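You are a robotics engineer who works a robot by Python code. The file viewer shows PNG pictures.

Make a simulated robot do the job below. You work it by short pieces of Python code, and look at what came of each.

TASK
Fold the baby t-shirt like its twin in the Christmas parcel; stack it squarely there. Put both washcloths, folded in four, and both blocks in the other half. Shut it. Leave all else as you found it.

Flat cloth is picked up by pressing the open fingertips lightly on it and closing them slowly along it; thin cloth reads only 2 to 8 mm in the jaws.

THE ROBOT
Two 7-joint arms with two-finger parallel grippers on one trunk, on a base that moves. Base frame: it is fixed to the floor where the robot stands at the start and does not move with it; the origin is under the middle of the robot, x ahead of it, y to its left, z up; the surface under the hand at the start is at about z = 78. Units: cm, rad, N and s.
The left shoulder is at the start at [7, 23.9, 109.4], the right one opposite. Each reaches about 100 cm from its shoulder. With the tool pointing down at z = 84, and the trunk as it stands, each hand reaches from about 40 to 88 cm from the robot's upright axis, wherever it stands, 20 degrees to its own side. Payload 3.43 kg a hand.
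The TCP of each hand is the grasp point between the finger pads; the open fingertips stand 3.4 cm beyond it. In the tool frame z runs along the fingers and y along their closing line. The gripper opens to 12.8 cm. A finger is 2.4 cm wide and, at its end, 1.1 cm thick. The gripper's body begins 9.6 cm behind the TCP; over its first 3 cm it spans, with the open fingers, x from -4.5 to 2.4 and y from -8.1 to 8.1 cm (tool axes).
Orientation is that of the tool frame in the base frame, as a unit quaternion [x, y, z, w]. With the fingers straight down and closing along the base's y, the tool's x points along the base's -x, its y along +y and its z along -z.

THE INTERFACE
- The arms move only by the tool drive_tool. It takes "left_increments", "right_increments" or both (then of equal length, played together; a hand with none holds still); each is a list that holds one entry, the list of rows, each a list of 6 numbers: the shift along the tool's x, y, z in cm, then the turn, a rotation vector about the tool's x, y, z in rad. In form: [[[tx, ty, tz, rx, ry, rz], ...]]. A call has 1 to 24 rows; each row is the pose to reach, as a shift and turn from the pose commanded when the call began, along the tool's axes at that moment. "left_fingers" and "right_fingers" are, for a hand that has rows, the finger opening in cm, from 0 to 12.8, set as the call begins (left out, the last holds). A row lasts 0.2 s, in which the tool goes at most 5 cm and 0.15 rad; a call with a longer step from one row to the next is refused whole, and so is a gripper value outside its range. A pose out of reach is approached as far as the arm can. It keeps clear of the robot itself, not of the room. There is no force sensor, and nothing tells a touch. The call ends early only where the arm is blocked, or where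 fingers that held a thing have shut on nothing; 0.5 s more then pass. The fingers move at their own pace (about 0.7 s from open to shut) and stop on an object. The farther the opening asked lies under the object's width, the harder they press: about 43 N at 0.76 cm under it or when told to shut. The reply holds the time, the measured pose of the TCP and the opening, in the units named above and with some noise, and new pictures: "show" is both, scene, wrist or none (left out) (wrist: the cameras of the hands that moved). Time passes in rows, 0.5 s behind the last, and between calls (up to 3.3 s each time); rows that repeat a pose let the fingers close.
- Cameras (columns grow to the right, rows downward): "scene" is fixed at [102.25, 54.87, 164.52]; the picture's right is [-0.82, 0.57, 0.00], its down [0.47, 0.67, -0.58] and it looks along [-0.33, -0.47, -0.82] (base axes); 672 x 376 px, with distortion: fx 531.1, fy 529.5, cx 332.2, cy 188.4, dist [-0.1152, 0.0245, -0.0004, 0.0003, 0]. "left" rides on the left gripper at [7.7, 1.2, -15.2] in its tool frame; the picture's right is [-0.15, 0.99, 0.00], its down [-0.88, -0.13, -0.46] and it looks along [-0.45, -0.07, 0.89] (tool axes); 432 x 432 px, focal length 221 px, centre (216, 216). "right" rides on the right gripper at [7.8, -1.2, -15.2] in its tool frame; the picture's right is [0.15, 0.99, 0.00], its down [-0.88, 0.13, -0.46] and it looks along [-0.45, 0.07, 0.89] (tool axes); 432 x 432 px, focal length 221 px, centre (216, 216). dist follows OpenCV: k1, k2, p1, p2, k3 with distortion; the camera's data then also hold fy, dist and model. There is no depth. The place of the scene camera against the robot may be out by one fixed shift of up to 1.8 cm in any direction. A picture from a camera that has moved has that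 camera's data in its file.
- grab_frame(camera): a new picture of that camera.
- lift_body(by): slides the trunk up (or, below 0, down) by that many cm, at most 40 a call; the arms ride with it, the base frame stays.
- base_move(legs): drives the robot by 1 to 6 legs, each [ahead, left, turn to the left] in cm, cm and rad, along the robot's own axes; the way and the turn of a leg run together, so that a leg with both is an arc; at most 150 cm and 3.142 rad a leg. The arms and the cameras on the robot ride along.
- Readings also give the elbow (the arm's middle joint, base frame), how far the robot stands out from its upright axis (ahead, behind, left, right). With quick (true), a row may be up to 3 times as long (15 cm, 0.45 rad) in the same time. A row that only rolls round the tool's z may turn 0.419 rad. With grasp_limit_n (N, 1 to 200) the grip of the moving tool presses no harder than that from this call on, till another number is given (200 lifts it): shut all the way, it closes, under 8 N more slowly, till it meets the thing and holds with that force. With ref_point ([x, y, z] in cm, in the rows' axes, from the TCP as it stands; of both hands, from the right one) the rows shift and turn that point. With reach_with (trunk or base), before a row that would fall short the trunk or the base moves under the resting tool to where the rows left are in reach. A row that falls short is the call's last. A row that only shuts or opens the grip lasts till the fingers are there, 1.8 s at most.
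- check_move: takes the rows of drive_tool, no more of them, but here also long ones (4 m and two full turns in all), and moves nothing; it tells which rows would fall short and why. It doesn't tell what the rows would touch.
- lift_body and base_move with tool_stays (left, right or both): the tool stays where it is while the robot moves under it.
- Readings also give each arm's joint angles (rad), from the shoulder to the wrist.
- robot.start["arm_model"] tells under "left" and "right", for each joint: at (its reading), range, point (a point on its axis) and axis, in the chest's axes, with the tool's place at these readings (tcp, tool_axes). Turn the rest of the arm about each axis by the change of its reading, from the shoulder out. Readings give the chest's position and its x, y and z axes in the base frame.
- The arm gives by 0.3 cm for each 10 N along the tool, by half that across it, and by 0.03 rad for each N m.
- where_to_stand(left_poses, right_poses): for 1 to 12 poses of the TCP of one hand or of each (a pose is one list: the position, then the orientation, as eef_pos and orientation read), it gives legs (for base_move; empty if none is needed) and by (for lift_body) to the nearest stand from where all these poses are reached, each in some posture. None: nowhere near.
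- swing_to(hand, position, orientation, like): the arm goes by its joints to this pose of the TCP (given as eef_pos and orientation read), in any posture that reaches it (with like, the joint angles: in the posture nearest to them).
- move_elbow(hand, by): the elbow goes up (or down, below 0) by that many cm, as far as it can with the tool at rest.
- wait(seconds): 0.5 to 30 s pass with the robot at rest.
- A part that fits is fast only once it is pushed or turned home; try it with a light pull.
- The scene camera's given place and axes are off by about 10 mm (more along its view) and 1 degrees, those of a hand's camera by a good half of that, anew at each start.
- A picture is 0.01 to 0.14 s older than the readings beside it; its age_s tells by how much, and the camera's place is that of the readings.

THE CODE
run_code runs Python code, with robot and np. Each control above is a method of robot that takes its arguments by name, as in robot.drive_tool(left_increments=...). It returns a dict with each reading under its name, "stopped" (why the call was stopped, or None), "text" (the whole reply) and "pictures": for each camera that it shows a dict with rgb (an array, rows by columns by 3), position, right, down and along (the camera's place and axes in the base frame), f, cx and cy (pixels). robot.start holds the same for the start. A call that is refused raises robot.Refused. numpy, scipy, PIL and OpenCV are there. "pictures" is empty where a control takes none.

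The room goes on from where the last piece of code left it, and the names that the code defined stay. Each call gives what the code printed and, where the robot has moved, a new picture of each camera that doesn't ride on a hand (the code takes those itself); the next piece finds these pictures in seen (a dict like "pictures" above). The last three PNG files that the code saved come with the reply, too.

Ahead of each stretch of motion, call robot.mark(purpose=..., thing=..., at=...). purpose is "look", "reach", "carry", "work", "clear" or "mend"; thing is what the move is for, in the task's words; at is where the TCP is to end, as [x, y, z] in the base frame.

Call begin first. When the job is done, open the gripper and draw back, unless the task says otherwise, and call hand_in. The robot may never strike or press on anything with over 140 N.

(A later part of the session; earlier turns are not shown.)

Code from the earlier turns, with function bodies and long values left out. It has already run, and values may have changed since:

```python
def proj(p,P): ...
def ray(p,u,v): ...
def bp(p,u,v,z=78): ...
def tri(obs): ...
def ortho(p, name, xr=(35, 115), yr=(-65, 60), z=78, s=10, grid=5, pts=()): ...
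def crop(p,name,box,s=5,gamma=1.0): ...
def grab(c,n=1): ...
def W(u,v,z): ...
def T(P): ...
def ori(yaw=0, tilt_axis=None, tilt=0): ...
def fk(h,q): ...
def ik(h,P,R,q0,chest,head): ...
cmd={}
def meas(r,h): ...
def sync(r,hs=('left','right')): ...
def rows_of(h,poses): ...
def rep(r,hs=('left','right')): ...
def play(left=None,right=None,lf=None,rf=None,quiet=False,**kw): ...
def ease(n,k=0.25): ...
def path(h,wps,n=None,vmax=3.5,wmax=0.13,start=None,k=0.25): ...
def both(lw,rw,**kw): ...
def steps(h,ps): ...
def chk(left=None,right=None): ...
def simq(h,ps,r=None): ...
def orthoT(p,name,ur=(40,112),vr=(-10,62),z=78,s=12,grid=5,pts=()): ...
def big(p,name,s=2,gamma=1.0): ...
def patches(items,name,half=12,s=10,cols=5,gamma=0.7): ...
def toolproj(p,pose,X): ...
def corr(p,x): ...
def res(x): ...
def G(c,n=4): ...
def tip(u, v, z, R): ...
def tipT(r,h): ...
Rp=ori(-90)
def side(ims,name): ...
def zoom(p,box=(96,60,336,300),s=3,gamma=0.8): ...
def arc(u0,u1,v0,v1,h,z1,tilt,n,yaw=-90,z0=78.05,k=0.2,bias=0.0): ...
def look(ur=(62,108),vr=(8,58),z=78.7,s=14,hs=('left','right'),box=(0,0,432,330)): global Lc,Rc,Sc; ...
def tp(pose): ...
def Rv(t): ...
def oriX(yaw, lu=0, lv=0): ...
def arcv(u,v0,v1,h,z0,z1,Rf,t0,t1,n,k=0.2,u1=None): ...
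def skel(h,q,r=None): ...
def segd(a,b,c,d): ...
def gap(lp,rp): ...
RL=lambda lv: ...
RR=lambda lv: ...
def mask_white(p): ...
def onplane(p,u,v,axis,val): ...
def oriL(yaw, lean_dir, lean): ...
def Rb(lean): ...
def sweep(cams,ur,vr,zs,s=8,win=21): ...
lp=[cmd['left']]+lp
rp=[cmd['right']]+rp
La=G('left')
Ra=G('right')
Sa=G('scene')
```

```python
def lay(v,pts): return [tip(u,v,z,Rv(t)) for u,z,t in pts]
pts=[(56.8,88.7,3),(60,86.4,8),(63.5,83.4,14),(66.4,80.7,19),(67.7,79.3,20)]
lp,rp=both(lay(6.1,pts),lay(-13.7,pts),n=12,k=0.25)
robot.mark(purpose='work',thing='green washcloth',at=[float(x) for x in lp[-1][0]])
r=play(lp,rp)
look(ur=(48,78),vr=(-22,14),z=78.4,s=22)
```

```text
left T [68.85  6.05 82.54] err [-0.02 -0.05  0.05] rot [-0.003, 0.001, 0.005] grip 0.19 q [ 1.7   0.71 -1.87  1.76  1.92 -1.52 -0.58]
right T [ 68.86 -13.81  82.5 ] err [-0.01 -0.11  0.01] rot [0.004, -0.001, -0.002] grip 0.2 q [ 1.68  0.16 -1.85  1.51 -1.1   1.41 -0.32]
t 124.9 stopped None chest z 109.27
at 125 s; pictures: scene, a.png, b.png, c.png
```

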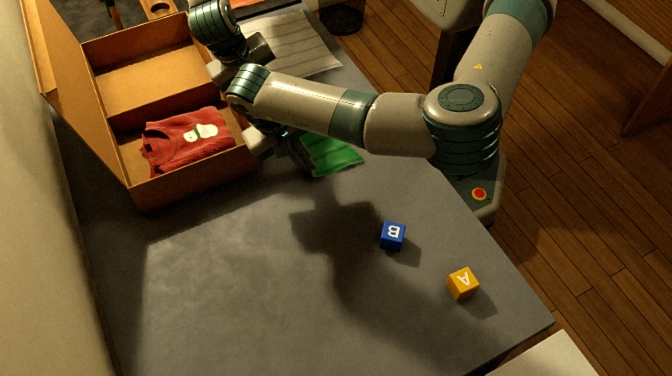

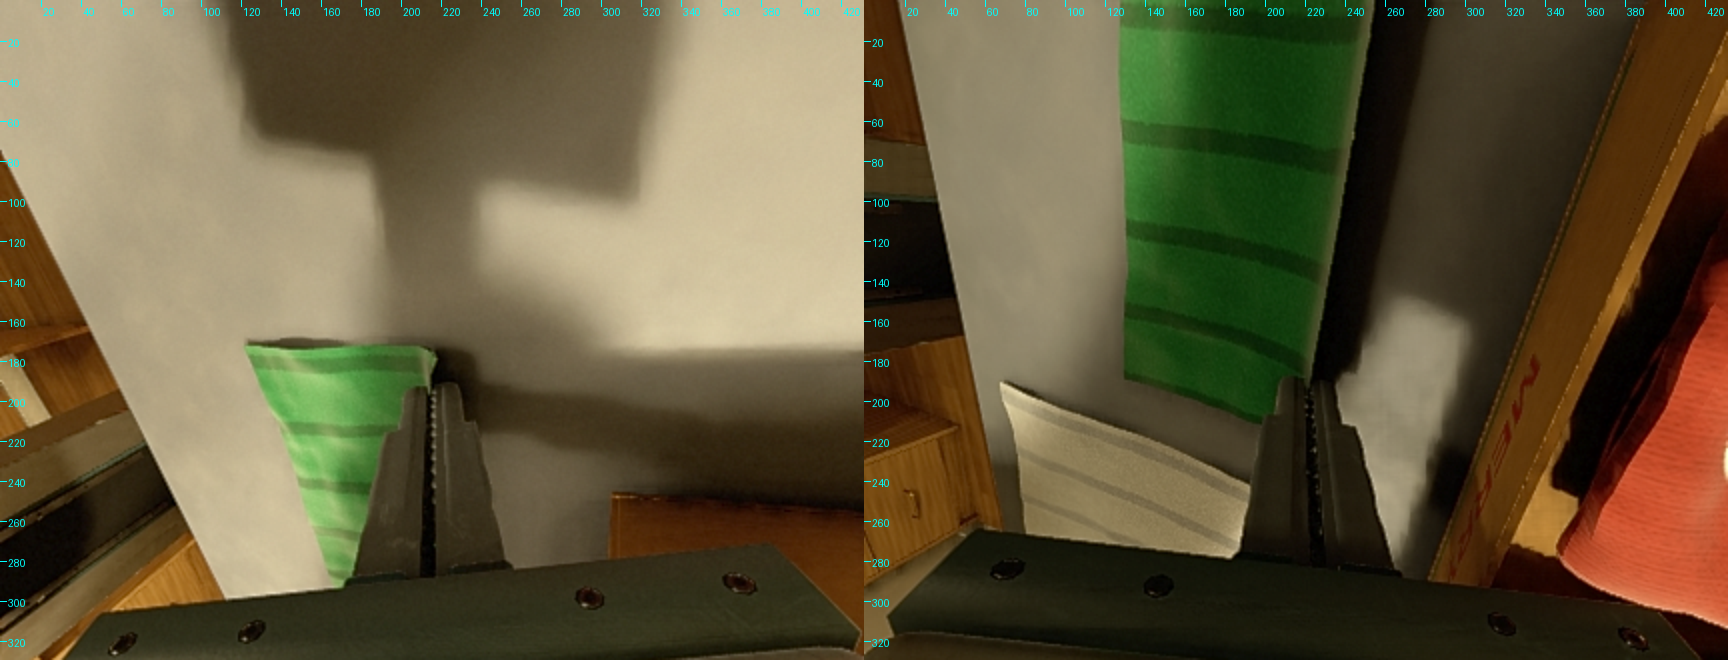

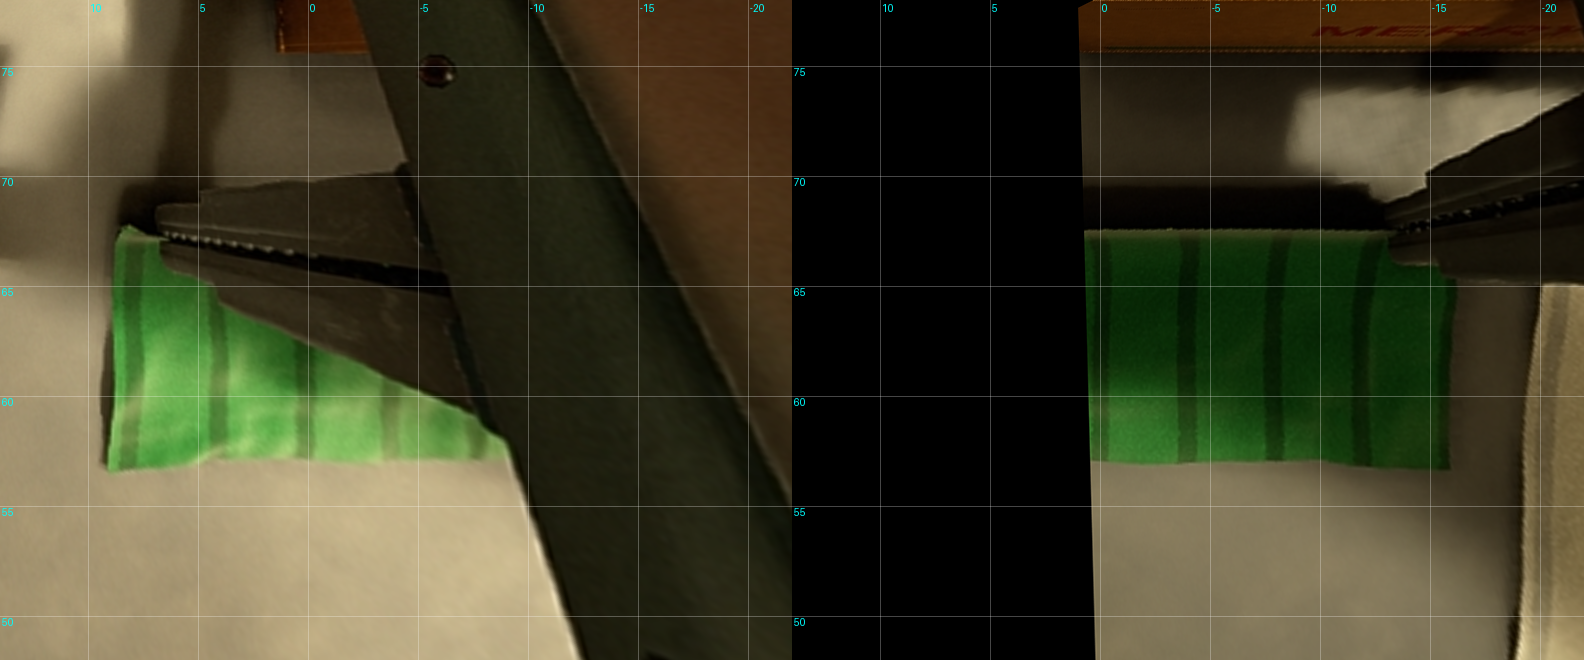

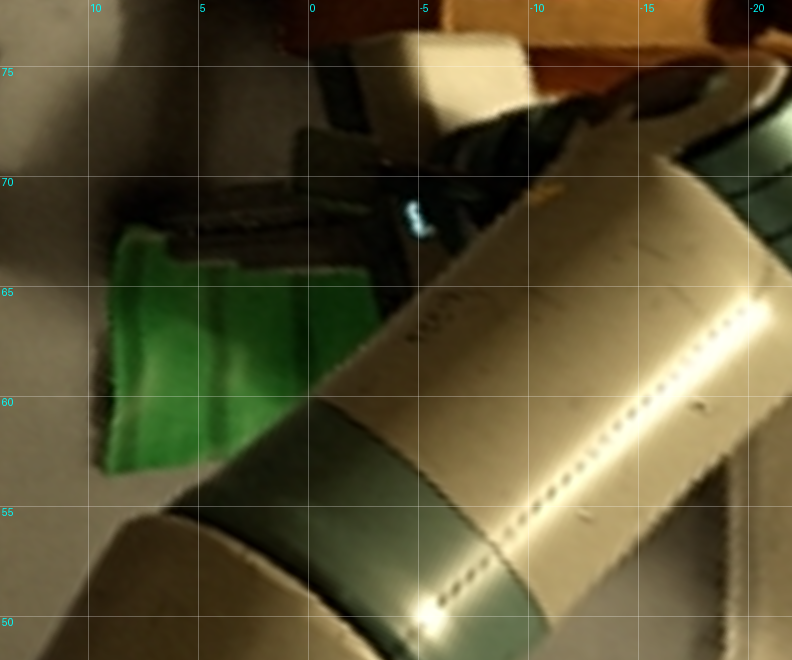

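```python
R0y=ori(0)
robot.mark(purpose='reach',thing='green washcloth',at=[float(x) for x in W(63,-3.6,81.5)])
lw=[tip(68.8,6.1,81.5,Rv(16)),tip(67,10,87,Rv(6)),tip(62,17,90,Rp)]
rw=[tip(68.8,-13.7,81.5,Rv(16)),tip(67,-13,87,oriX(-70,6,0)),tip(64,-7,87.5,ori(-25)),tip(62.8,-3.6,85,R0y)]
rp=path('right',rw,wmax=0.145,k=0.2); lp=path('left',lw,n=9); lp=lp+lp[-1:]*(len(rp)-9)
lp=[cmd['left']]+lp;rp=[cmd['right']]+rp
chk(lp,rp);print(gap(lp,rp).min(0))
r=play(lp,rp,lf=3.7,rf=4.0)
look(ur=(48,78),vr=(-22,14),z=78.4,s=22)
```

```text
left (16, np.float64(3.139020072465196), 0.06783838109685442)
right (16, np.float64(2.6468123024248063), 0.14325812152440323)
every row is in reach
[19.78 19.78 19.78 19.78]
left T [61.97 16.99 93.42] err [-0.03 -0.01  0.02] rot [-0.0, 0.003, 0.001] grip 3.69 q [ 1.96  1.14 -1.8   2.2   1.77 -1.58 -0.53]
right T [62.78 -3.75 88.38] err [-0.02 -0.15 -0.02] rot [-0.004, 0.004, 0.0] grip 4.0 q [ 1.77 -0.02 -1.71  1.74 -1.4   1.41 -1.41]
t 128.7 stopped None chest z 109.22
at 129 s; pictures: scene, a.png, b.png, c.png
```

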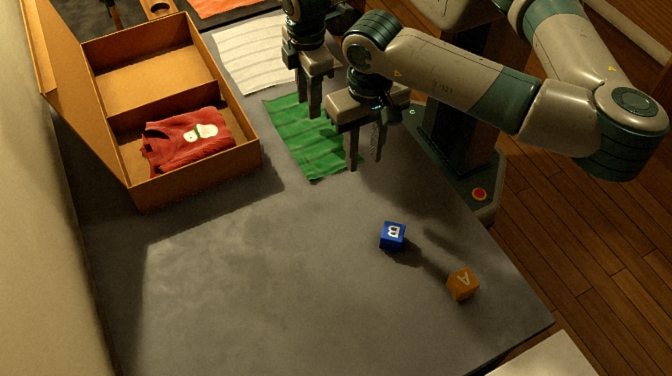

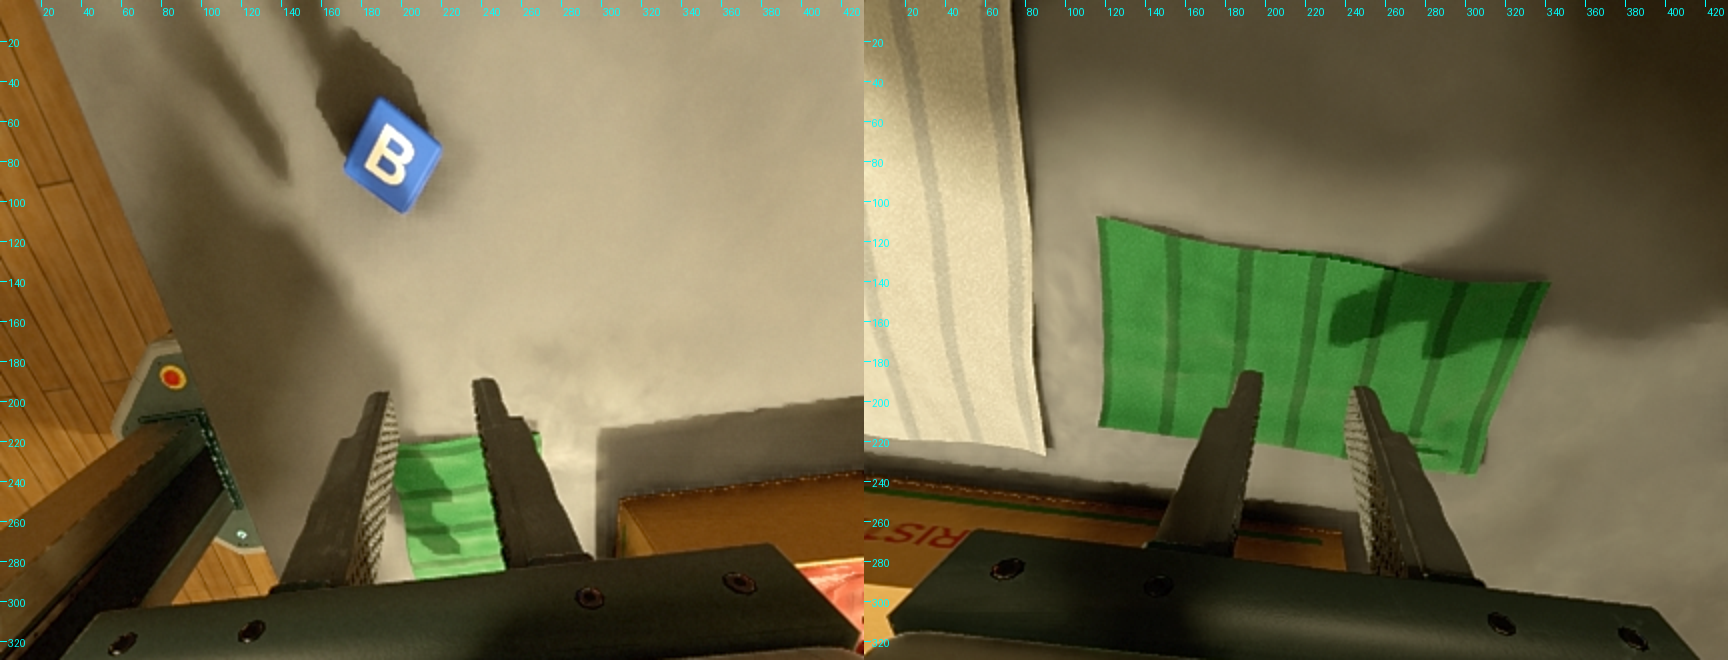

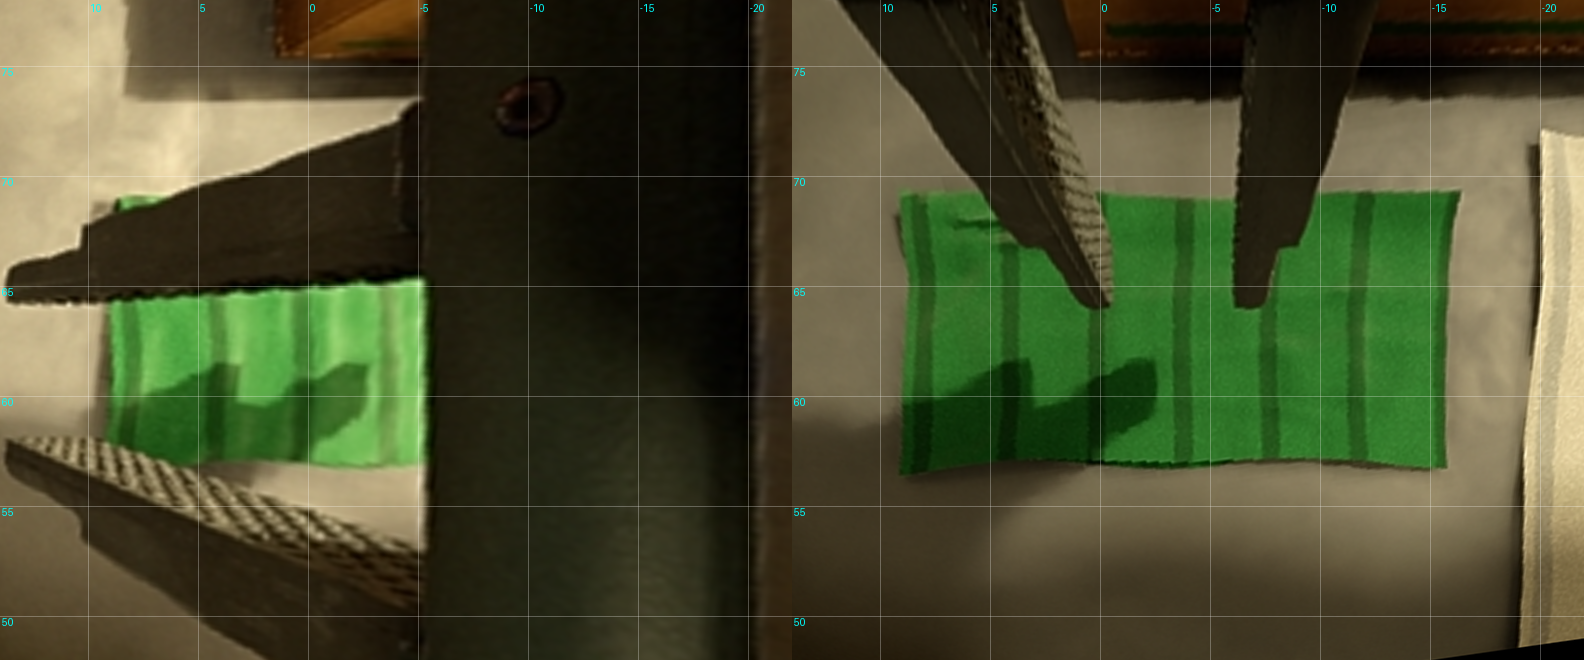

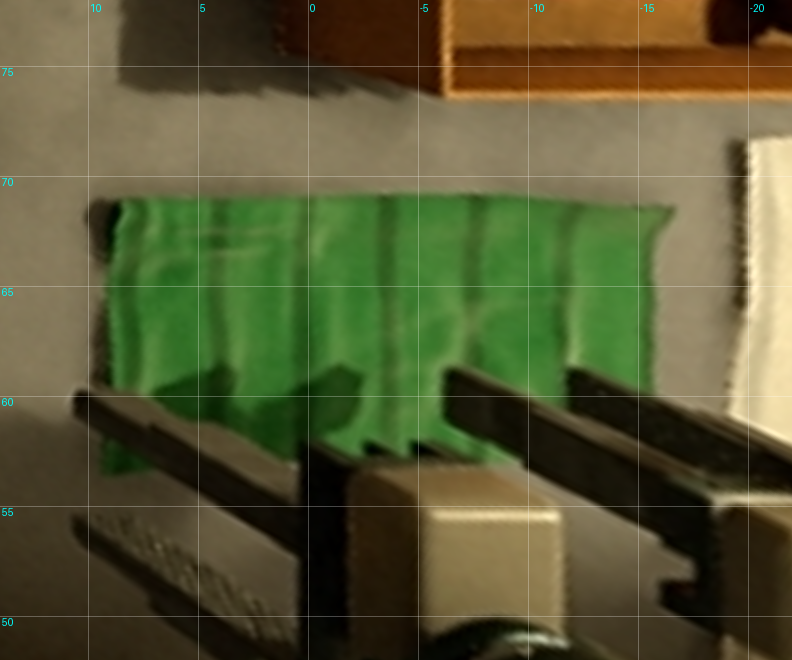

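```python
r=play(right=path('right',[tip(62.8,-3.35,78.0,R0y)],n=5,k=0.4))
robot.mark(purpose='work',thing='green washcloth',at=[float(x) for x in W(62.8,-3.4,81.4)])
r=play(right=[cmd['right']]*7,rf=0,grasp_limit_n=7)
Ra=G('right');La=G('left');side([zoom(Ra,(60,60,400,300),3),zoom(La,(140,160,320,300),4)],'a.png')
```

```text
right T [62.82 -3.48 81.57] err [ 0.02 -0.13  0.17] rot [-0.004, 0.004, -0.002] grip 4.0 q [ 1.67 -0.04 -1.78  1.73 -1.5   1.34 -1.39]
t 130.0 stopped None chest z 109.22
right T [62.77 -3.49 81.56] err [-0.03 -0.14  0.16] rot [0.002, -0.004, -0.004] grip 0.2 q [ 1.67 -0.03 -1.78  1.74 -1.51  1.34 -1.38]
t 134.0 stopped None chest z 109.22
at 134 s; pictures: scene, a.png
```

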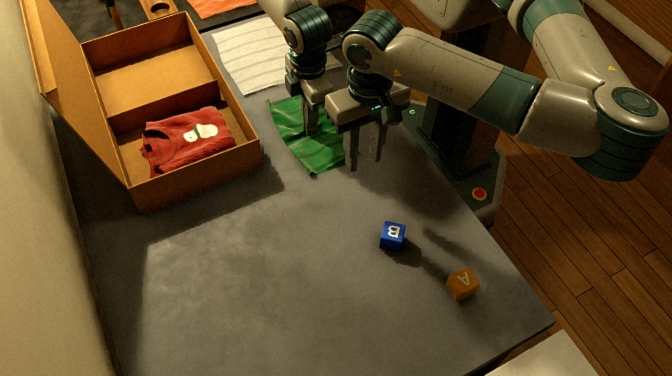

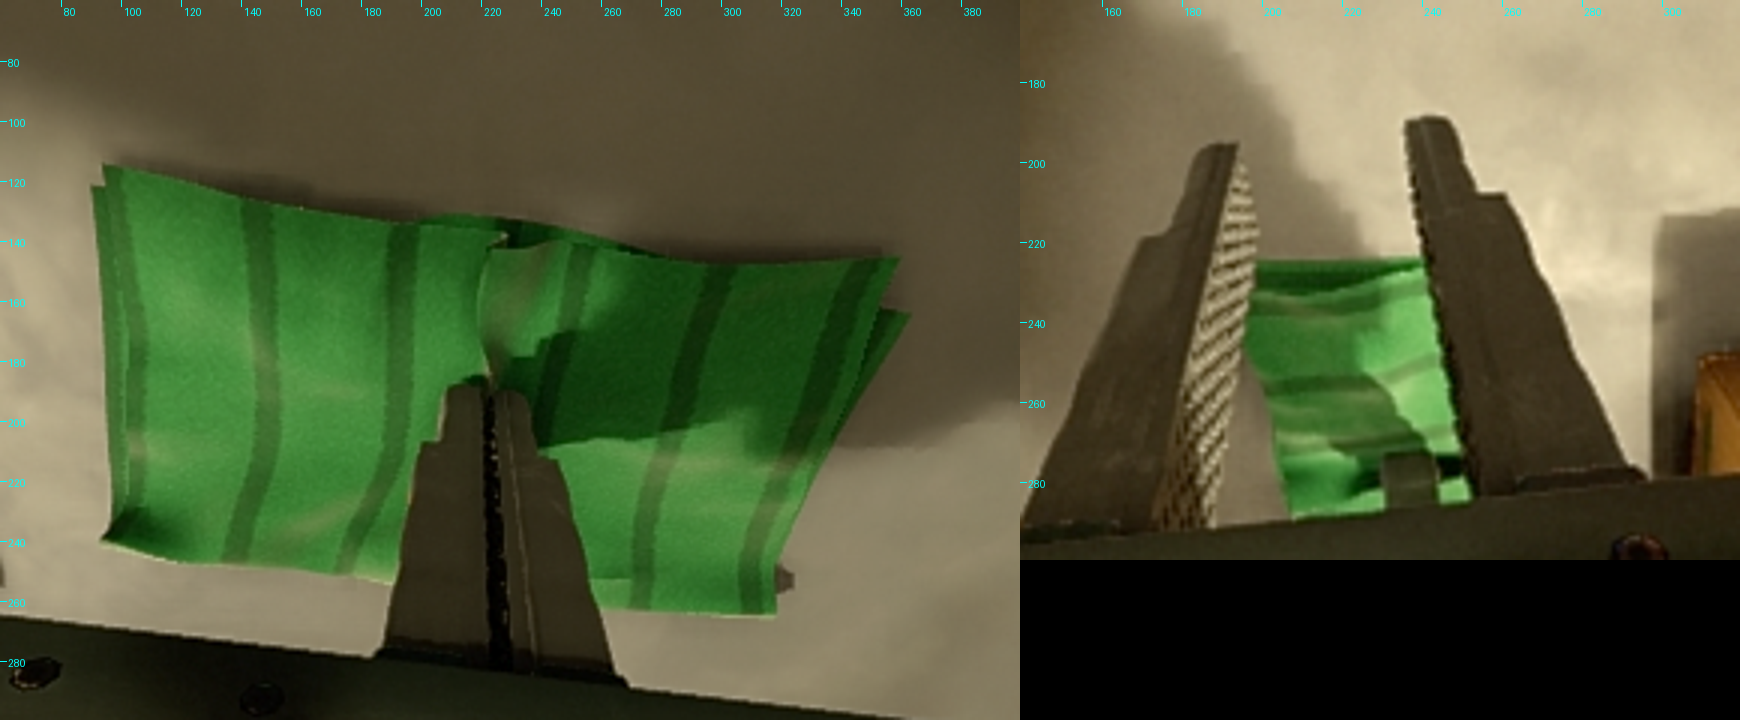

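```python
robot.mark(purpose='mend',thing='green washcloth',at=[float(x) for x in W(63,-10,88)])
r=play(right=[cmd['right']],rf=2.1,quiet=True)
rp=[cmd['right']]*3+path('right',[tip(62.8,-3.4,81,R0y),tip(62.8,0,85,R0y)],n=5,k=0.3)
r=play(right=rp,rf=4.0)
look(ur=(48,78),vr=(-22,14),z=78.4,s=22)
```

```text
right T [62.76 -0.22 88.37] err [-0.04 -0.22 -0.03] rot [0.0, -0.002, -0.004] grip 3.98 q [ 1.76 -0.1  -1.7   1.65 -1.4   1.41 -1.41]
t 137.0 stopped None chest z 109.25
at 137 s; pictures: scene, a.png, b.png, c.png
```

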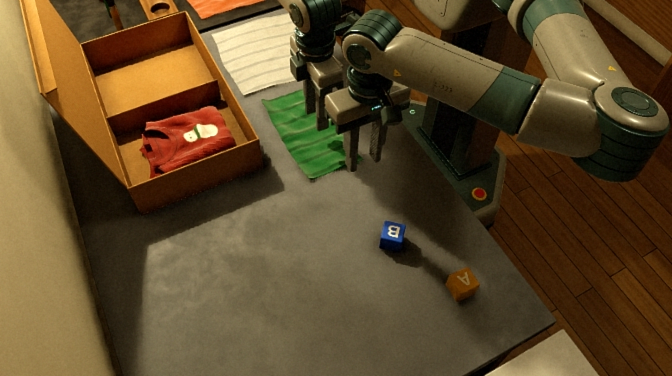

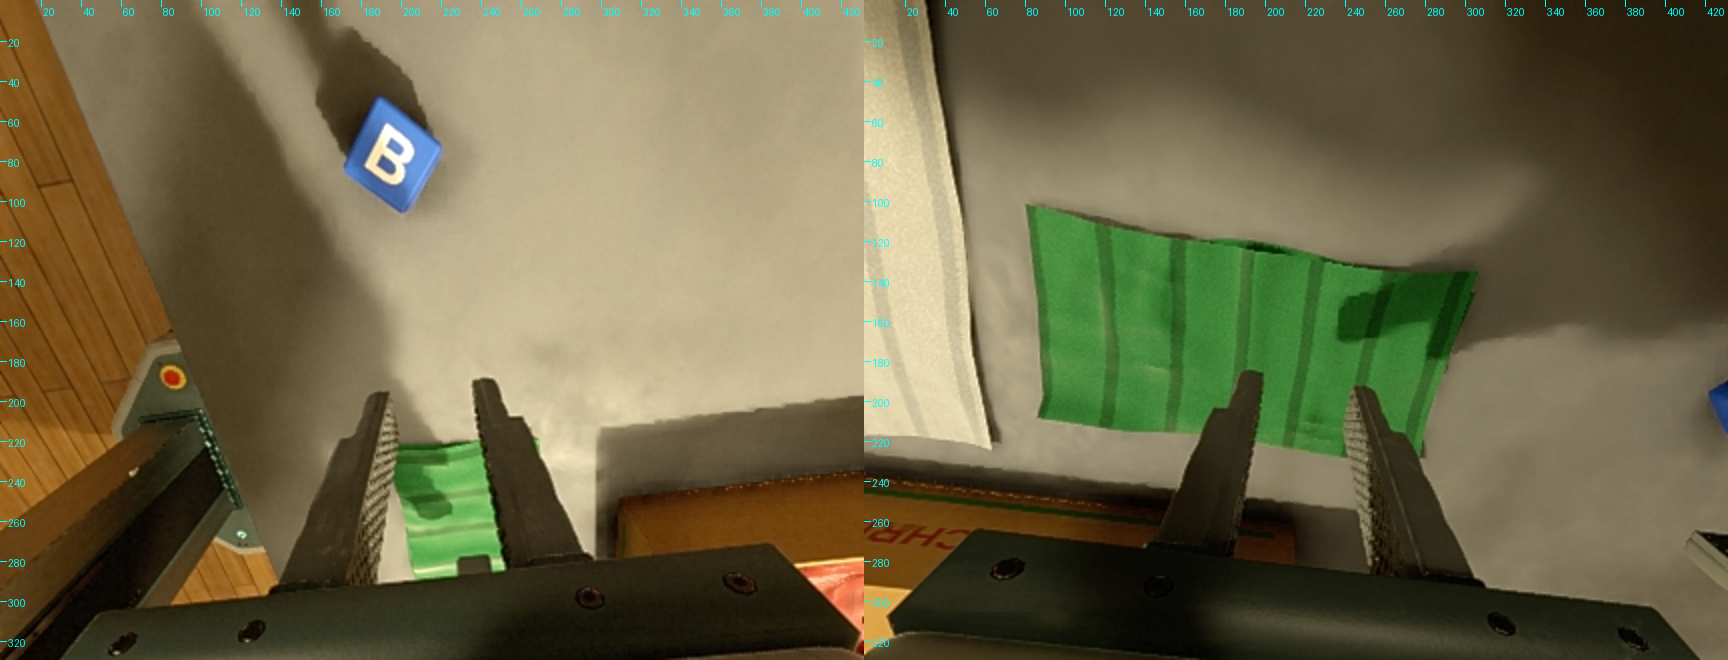

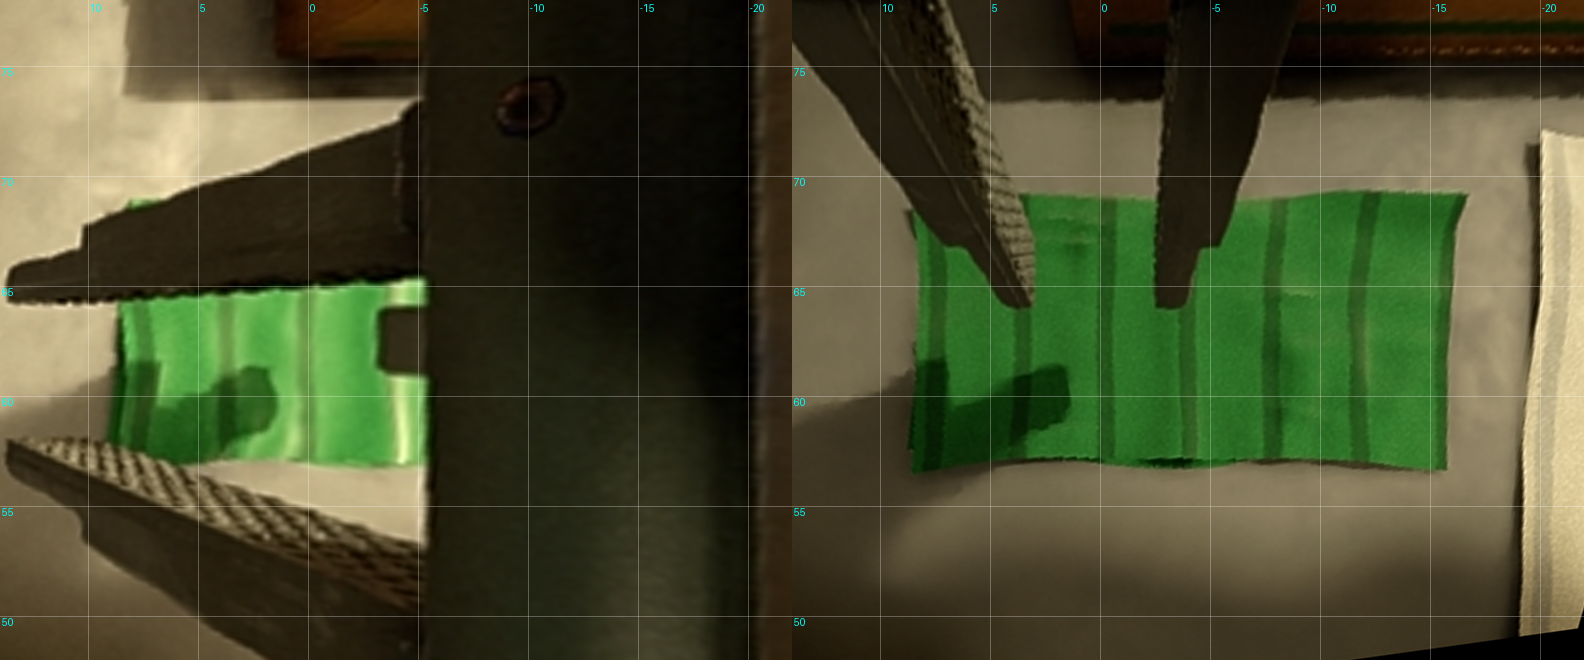

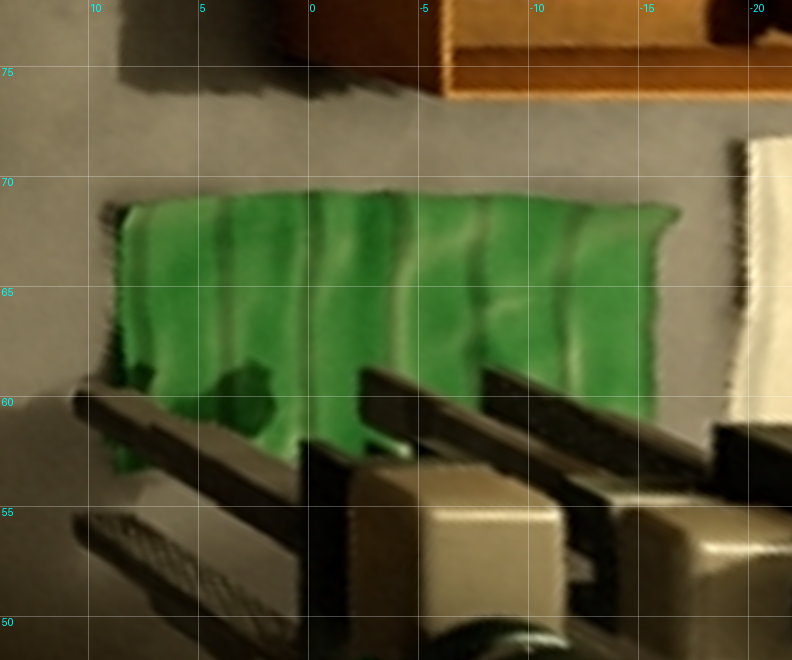

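```python
def Rw(lv): return oriX(0,0,lv)
robot.mark(purpose='reach',thing='green washcloth',at=[float(x) for x in W(62.5,-14.4,81.4)])
rp=path('right',[tip(62.5,-11,84,Rw(-2)),tip(62.5,-14.3,80.5,Rw(-2.5)),tip(62.5,-14.3,77.9,Rw(-2.5))],vmax=3,k=0.35)
lp=path('left',[tip(60,29,91,Rp)],n=len(rp))
r=play(lp,rp,rf=3.6)
Ra=G('right',6)
zoom(Ra,(130,110,330,280),5).save('a.png'); print(tipT(r,'right'))
```

```text
left T [59.94 28.94 94.46] err [-0.06 -0.06  0.06] rot [-0.001, 0.001, -0.002] grip 3.69 q [ 1.97  1.39 -1.75  2.11  1.74 -1.71 -0.85]
right T [ 62.46 -14.64  81.52] err [-0.04 -0.19  0.22] rot [-0.005, -0.002, -0.004] grip 3.58 q [ 1.67  0.25 -1.8   2.01 -1.58  1.31 -1.38]
t 139.3 stopped None chest z 109.27
[ 62.47 -14.51  78.12]
at 139 s; pictures: scene, a.png
```

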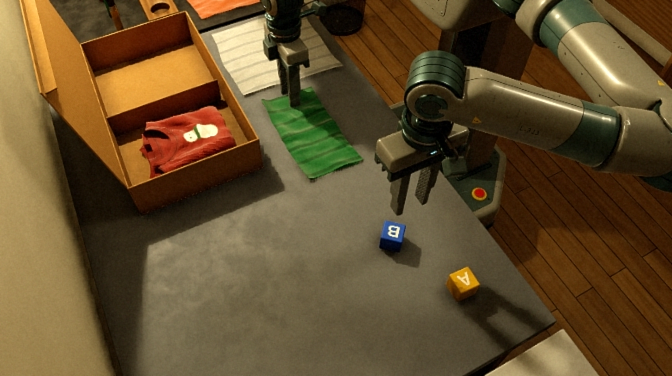

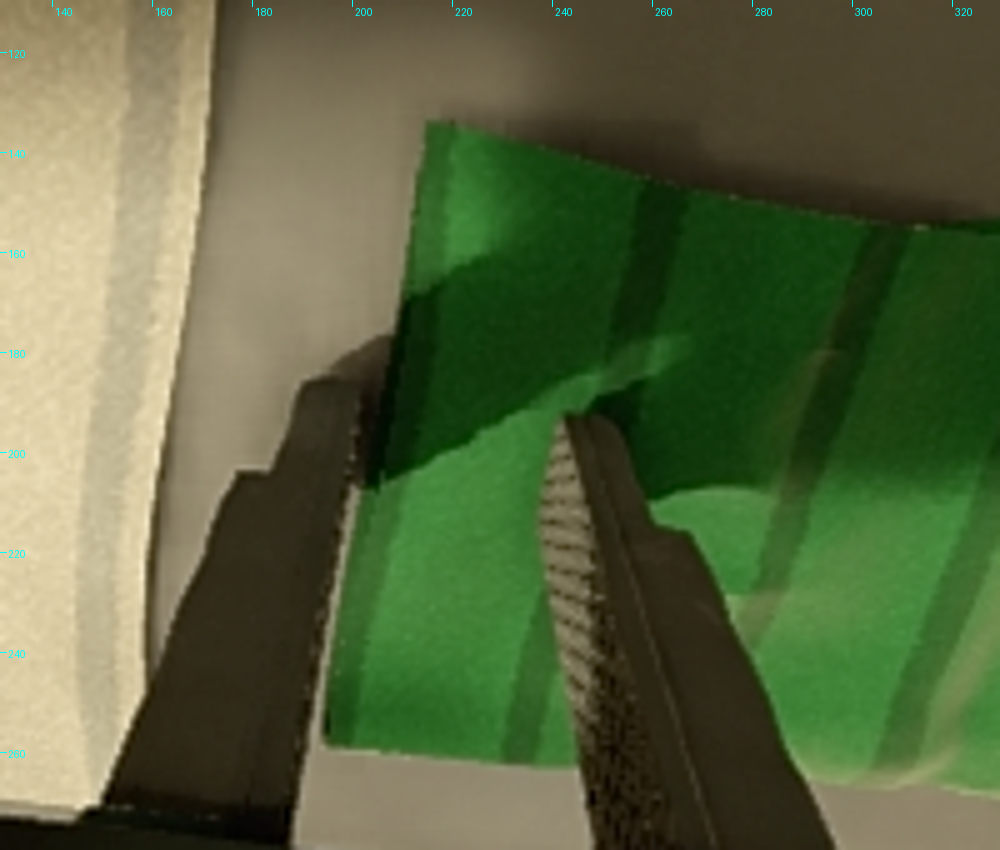

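```python
robot.mark(purpose='work',thing='green washcloth',at=[float(x) for x in W(62.5,-13,81.4)])
rp=path('right',[tip(62.5,-13.6,77.91,Rw(-3.5)),tip(62.5,-13.0,77.93,Rw(-6))],n=7,k=0.1)
r=play(right=rp+rp[-1:],rf=0,grasp_limit_n=7)
Ra=G('right',6);Sa=G('scene',8)
side([zoom(Ra,(130,110,330,280),5),zoom(Sa,(250,70,340,140),8,0.6)],'a.png'); print(tipT(r,'right'))
```

```text
right T [ 62.52 -13.54  81.55] err [ 0.02 -0.19  0.24] rot [-0.001, 0.003, -0.004] grip 0.85 q [ 1.67  0.26 -1.8   2.01 -1.59  1.25 -1.39]
t 142.1 stopped None chest z 109.27
[ 62.51 -13.19  78.17]
at 142 s; pictures: scene, a.png
```

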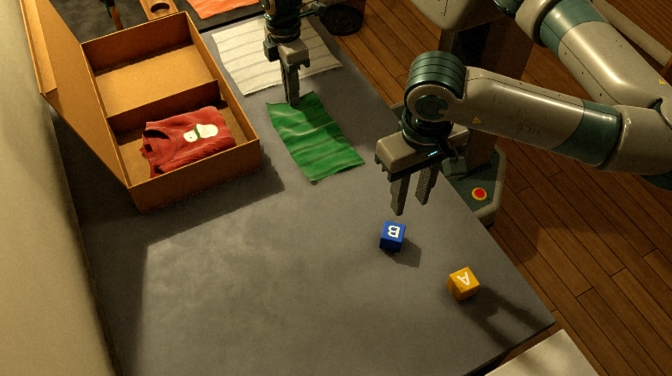

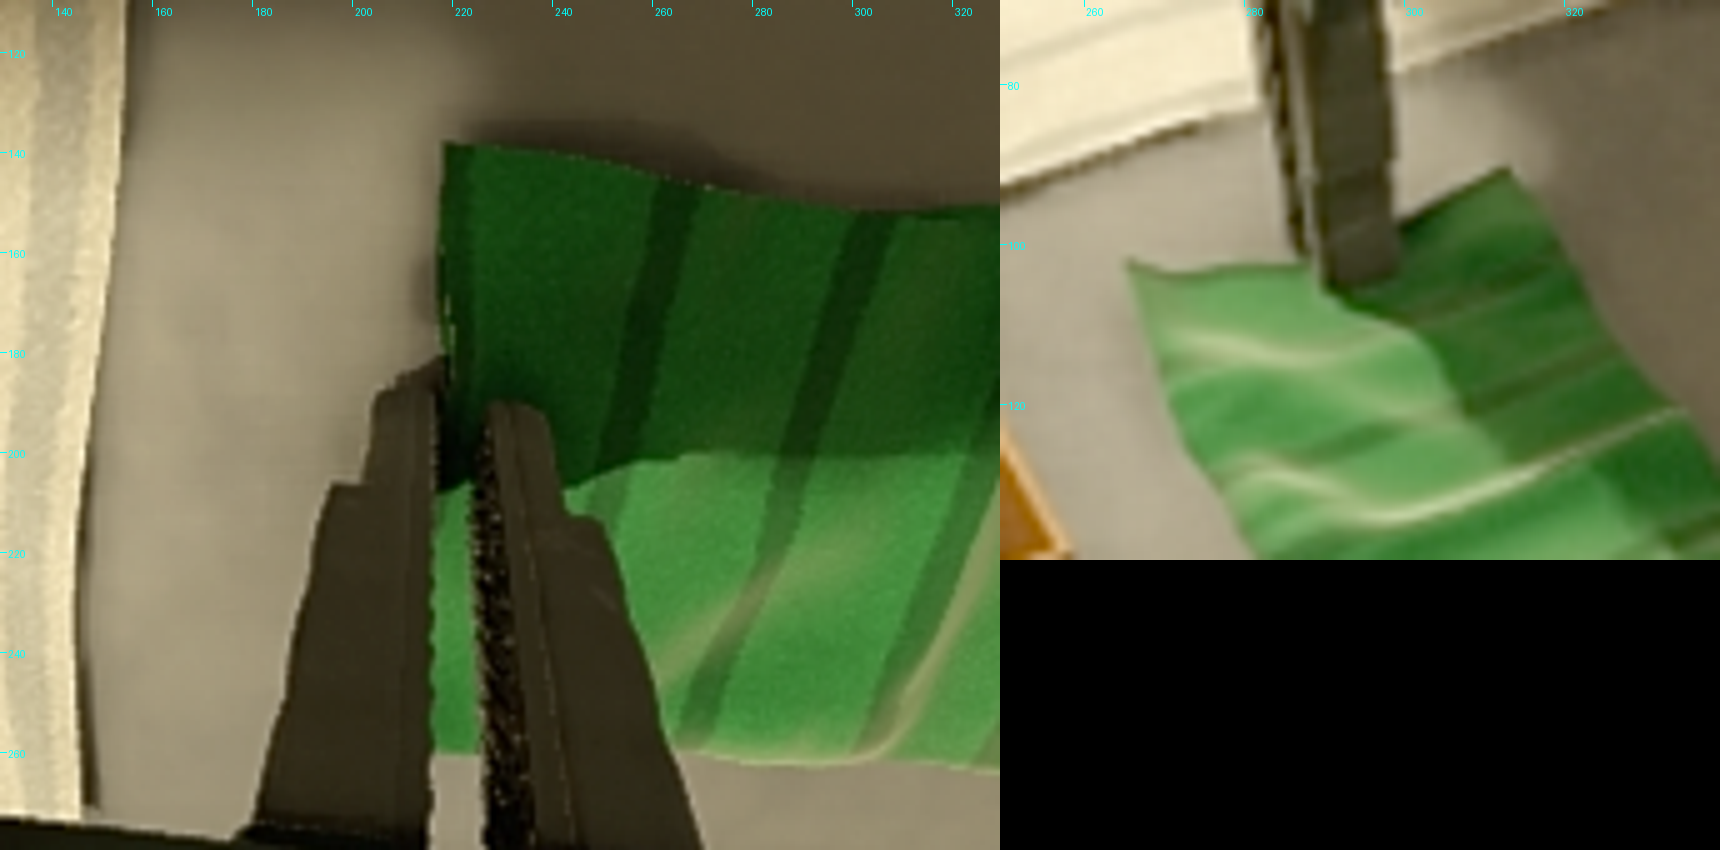

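```python
robot.mark(purpose='mend',thing='green washcloth',at=[float(x) for x in W(62.5,-12.3,81.4)])
r=play(right=path('right',[tip(62.5,-13.2,80,Rw(-3))],n=2),quiet=True)
r=play(right=path('right',[tip(62.5,-12.4,80,Rw(-1.4))],n=2),rf=3.8)
Ra=G('right',6);Sa=G('scene',8)
side([orthoT(c,None,ur=(52,74),vr=(-20,12),z=78.25,s=27,grid=2) for c in (Ra,Sa)],'a.png')
```

```text
right T [ 62.47 -12.69  83.4 ] err [-0.03 -0.21  0.  ] rot [0.005, 0.004, -0.004] grip 3.82 q [ 1.71  0.2  -1.78  1.97 -1.52  1.32 -1.38]
t 143.9 stopped None chest z 109.27
at 144 s; pictures: scene, a.png
```

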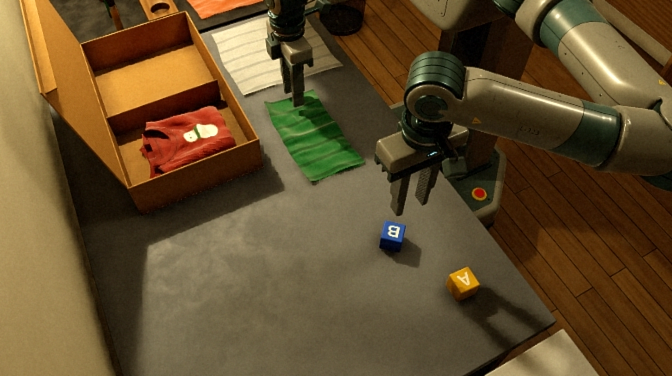

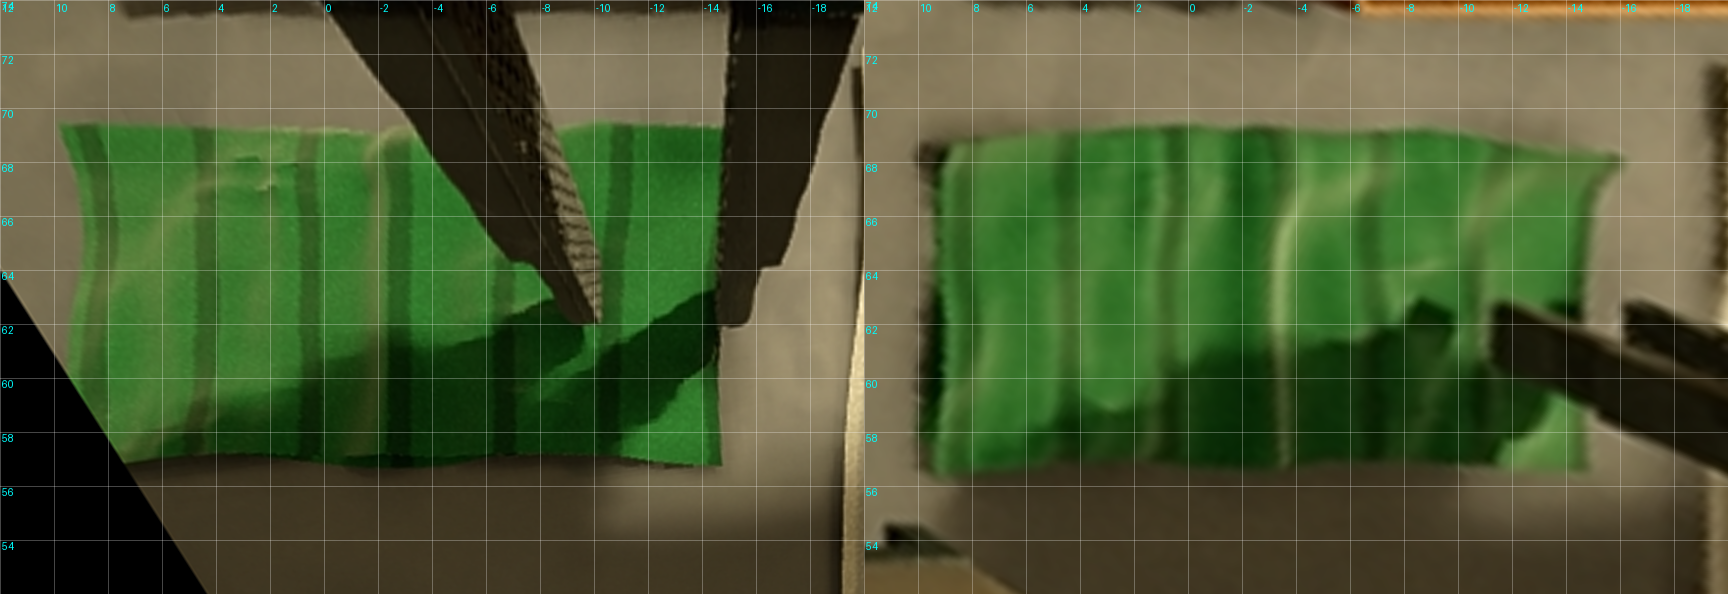

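```python
cmd['right']=(cmd['right'][0]+W(-0.02,-0.18,0),cmd['right'][1])
r=play(right=path('right',[tip(62.5,-13.15,79.2,Rw(-1.3)),tip(62.5,-13.15,77.87,Rw(-1.3))],n=3)); print(tipT(r,'right'))
Rb_=G('right',4)
robot.mark(purpose='work',thing='green washcloth',at=[float(x) for x in W(62.5,-12,81.4)])
rp=path('right',[tip(62.5,-12.4,77.88,Rw(-1.4)),tip(62.5,-11.9,77.9,Rw(-2))],n=8,k=0.1)
r=play(right=rp+rp[-1:]*2,rf=0,grasp_limit_n=7)
Ra=G('right',6);Sa=G('scene',8)
side([zoom(Rb_,(150,110,300,280),4),zoom(Ra,(150,110,300,280),4),zoom(Sa,(250,70,340,140),7,0.6)],'a.png'); print(tipT(r,'right'))
```

```text
right T [ 62.48 -13.24  81.49] err [-0.02 -0.02  0.22] rot [0.004, -0.004, -0.004] grip 3.82 q [ 1.68  0.21 -1.81  1.98 -1.57  1.31 -1.37]
t 144.9 stopped None chest z 109.29
[ 62.49 -13.15  78.09]
right T [ 62.58 -11.98  81.52] err [0.08 0.04 0.22] rot [0.001, 0.002, -0.002] grip 1.14 q [ 1.67  0.18 -1.8   1.95 -1.56  1.3  -1.38]
t 146.9 stopped None chest z 109.27
[ 62.57 -11.86  78.12]
at 147 s; pictures: scene, a.png
```

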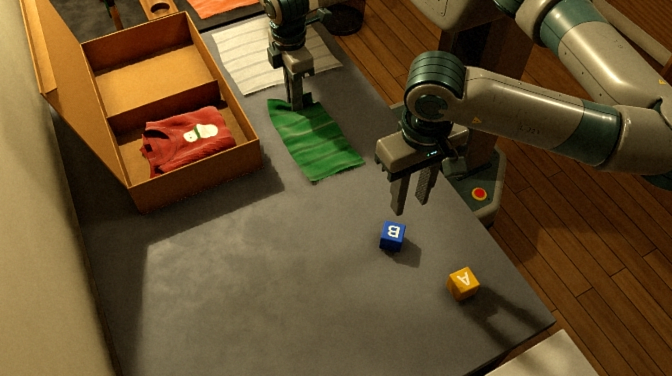

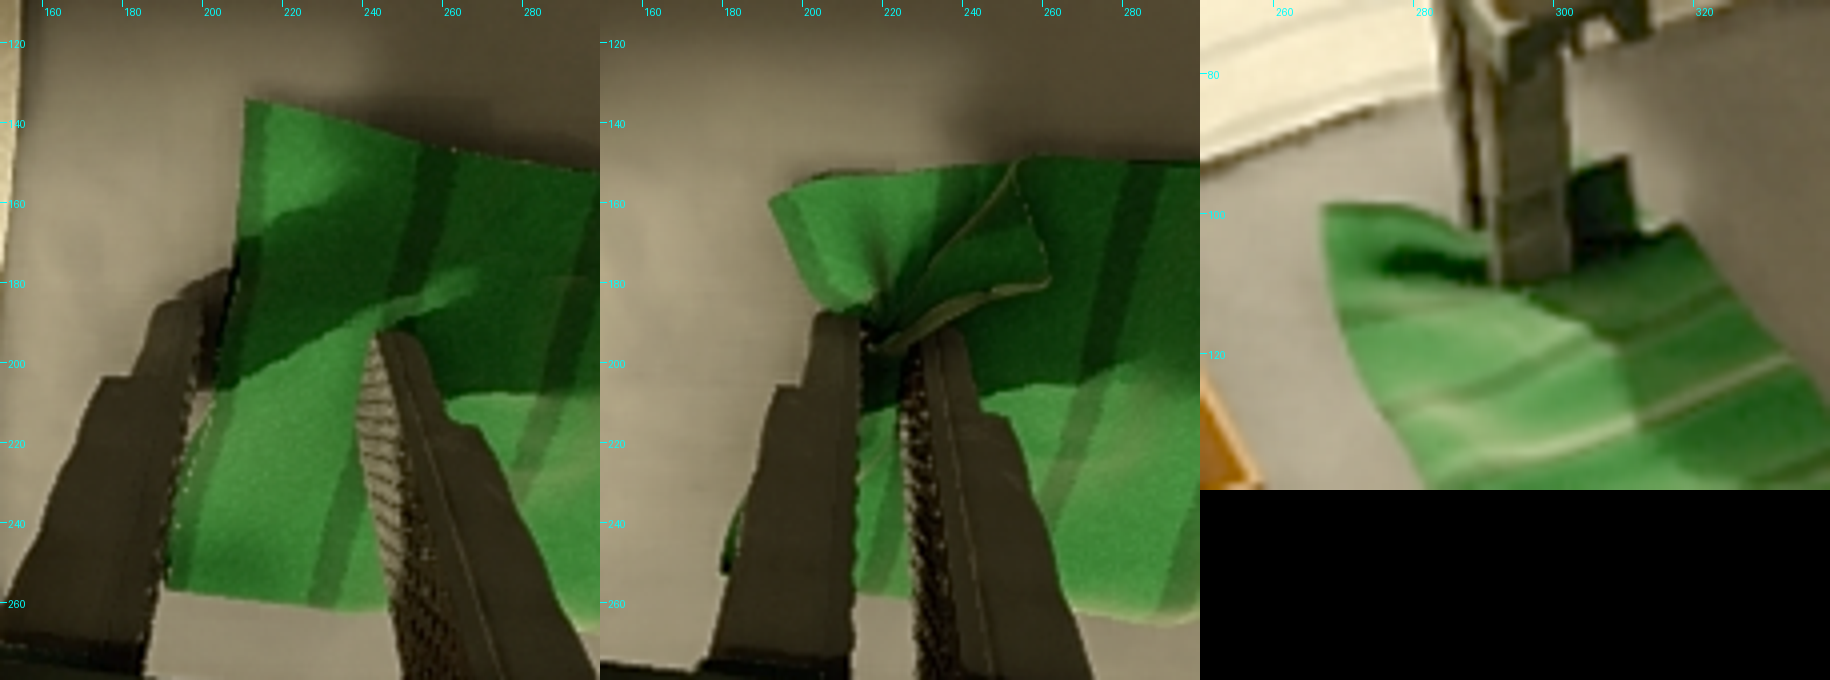

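```python
r=play(right=path('right',[tip(62.5,-11.6,77.92,Rw(-2.5))],n=2),rf=0,grasp_limit_n=20)
Ra=G('right',8);Sa=G('scene',8)
side([zoom(Ra,(160,130,290,280),6,0.6),zoom(Sa,(250,70,340,140),9,0.6)],'a.png'); print(tipT(r,'right'))
```

```text
right T [ 62.55 -11.76  81.52] err [ 0.05 -0.02  0.2 ] rot [0.001, -0.001, -0.004] grip 1.03 q [ 1.67  0.18 -1.8   1.96 -1.57  1.3  -1.37]
t 147.9 stopped None chest z 109.27
[ 62.55 -11.61  78.12]
at 148 s; pictures: scene, a.png
```

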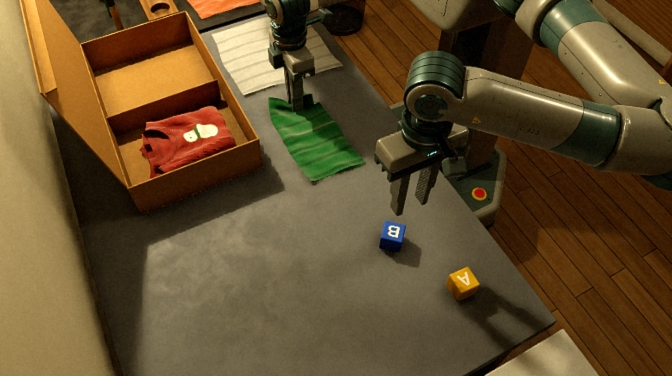

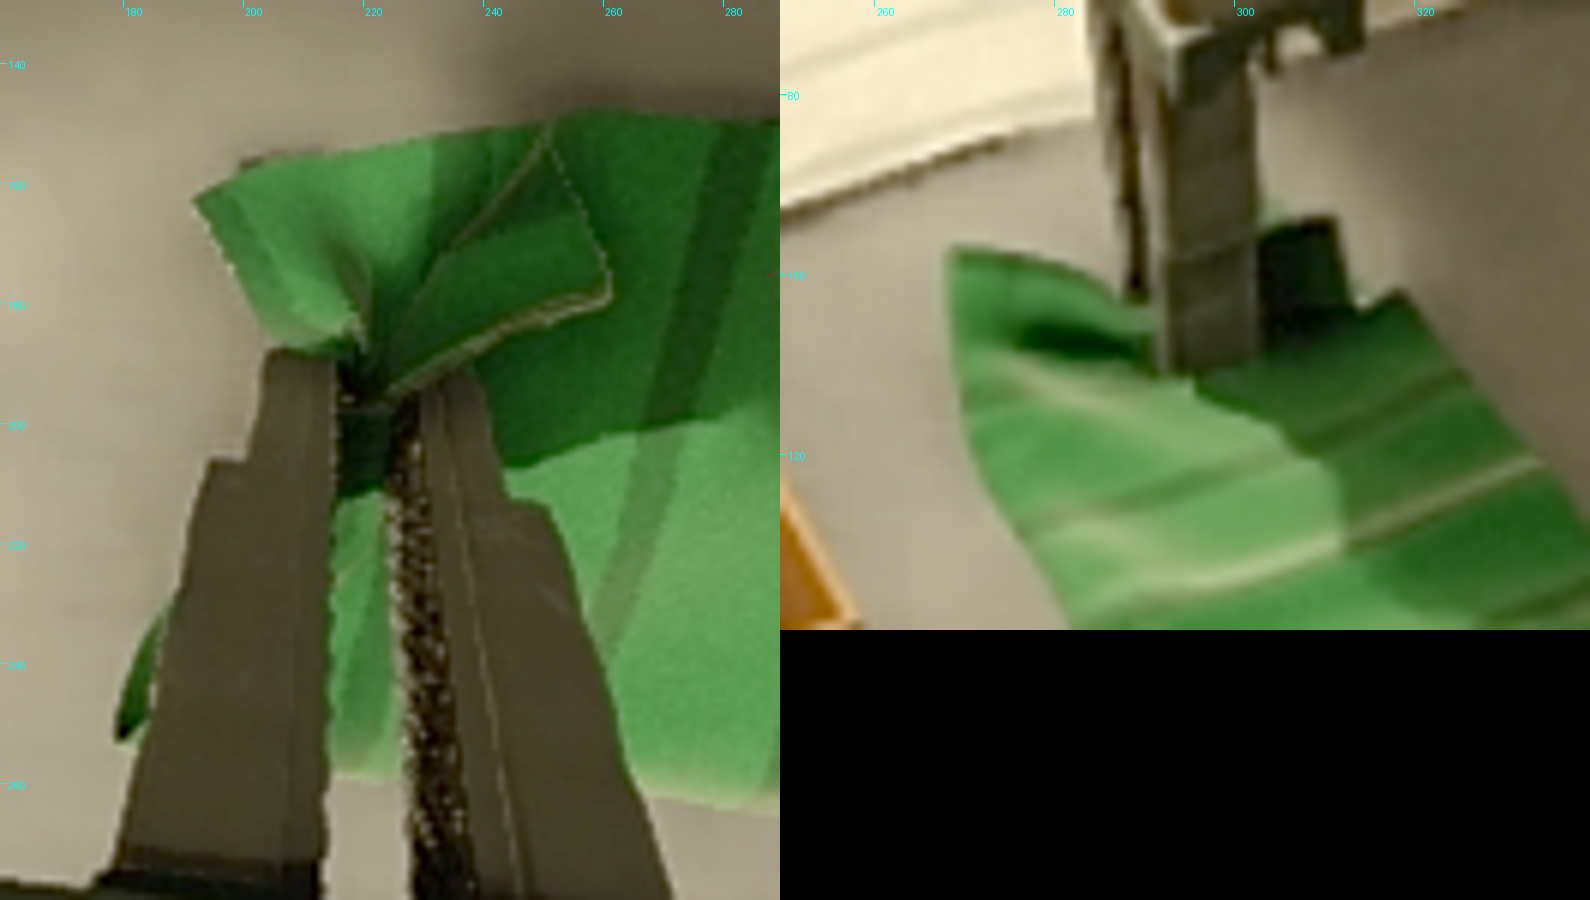

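```python
r=play(right=path('right',[tip(62.5,-11.4,79.2,Rw(-1)),tip(62.5,-9.8,82.5,Rw(3))],n=5,k=0.35),rf=0,grasp_limit_n=30)
Ra=G('right',8);Sa=G('scene',8)
side([zoom(Ra,(160,110,320,280),6,0.6),zoom(Sa,(250,70,340,150),9,0.6)],'a.png'); print(tipT(r,'right'))
```

```text
right T [62.5  -9.61 85.89] err [-0.    0.02 -0.01] rot [-0.002, 0.003, 0.0] grip 1.0 q [ 1.75  0.09 -1.75  1.87 -1.44  1.41 -1.39]
t 149.5 stopped None chest z 109.27
[62.49 -9.79 82.5 ]
at 150 s; pictures: scene, a.png
```

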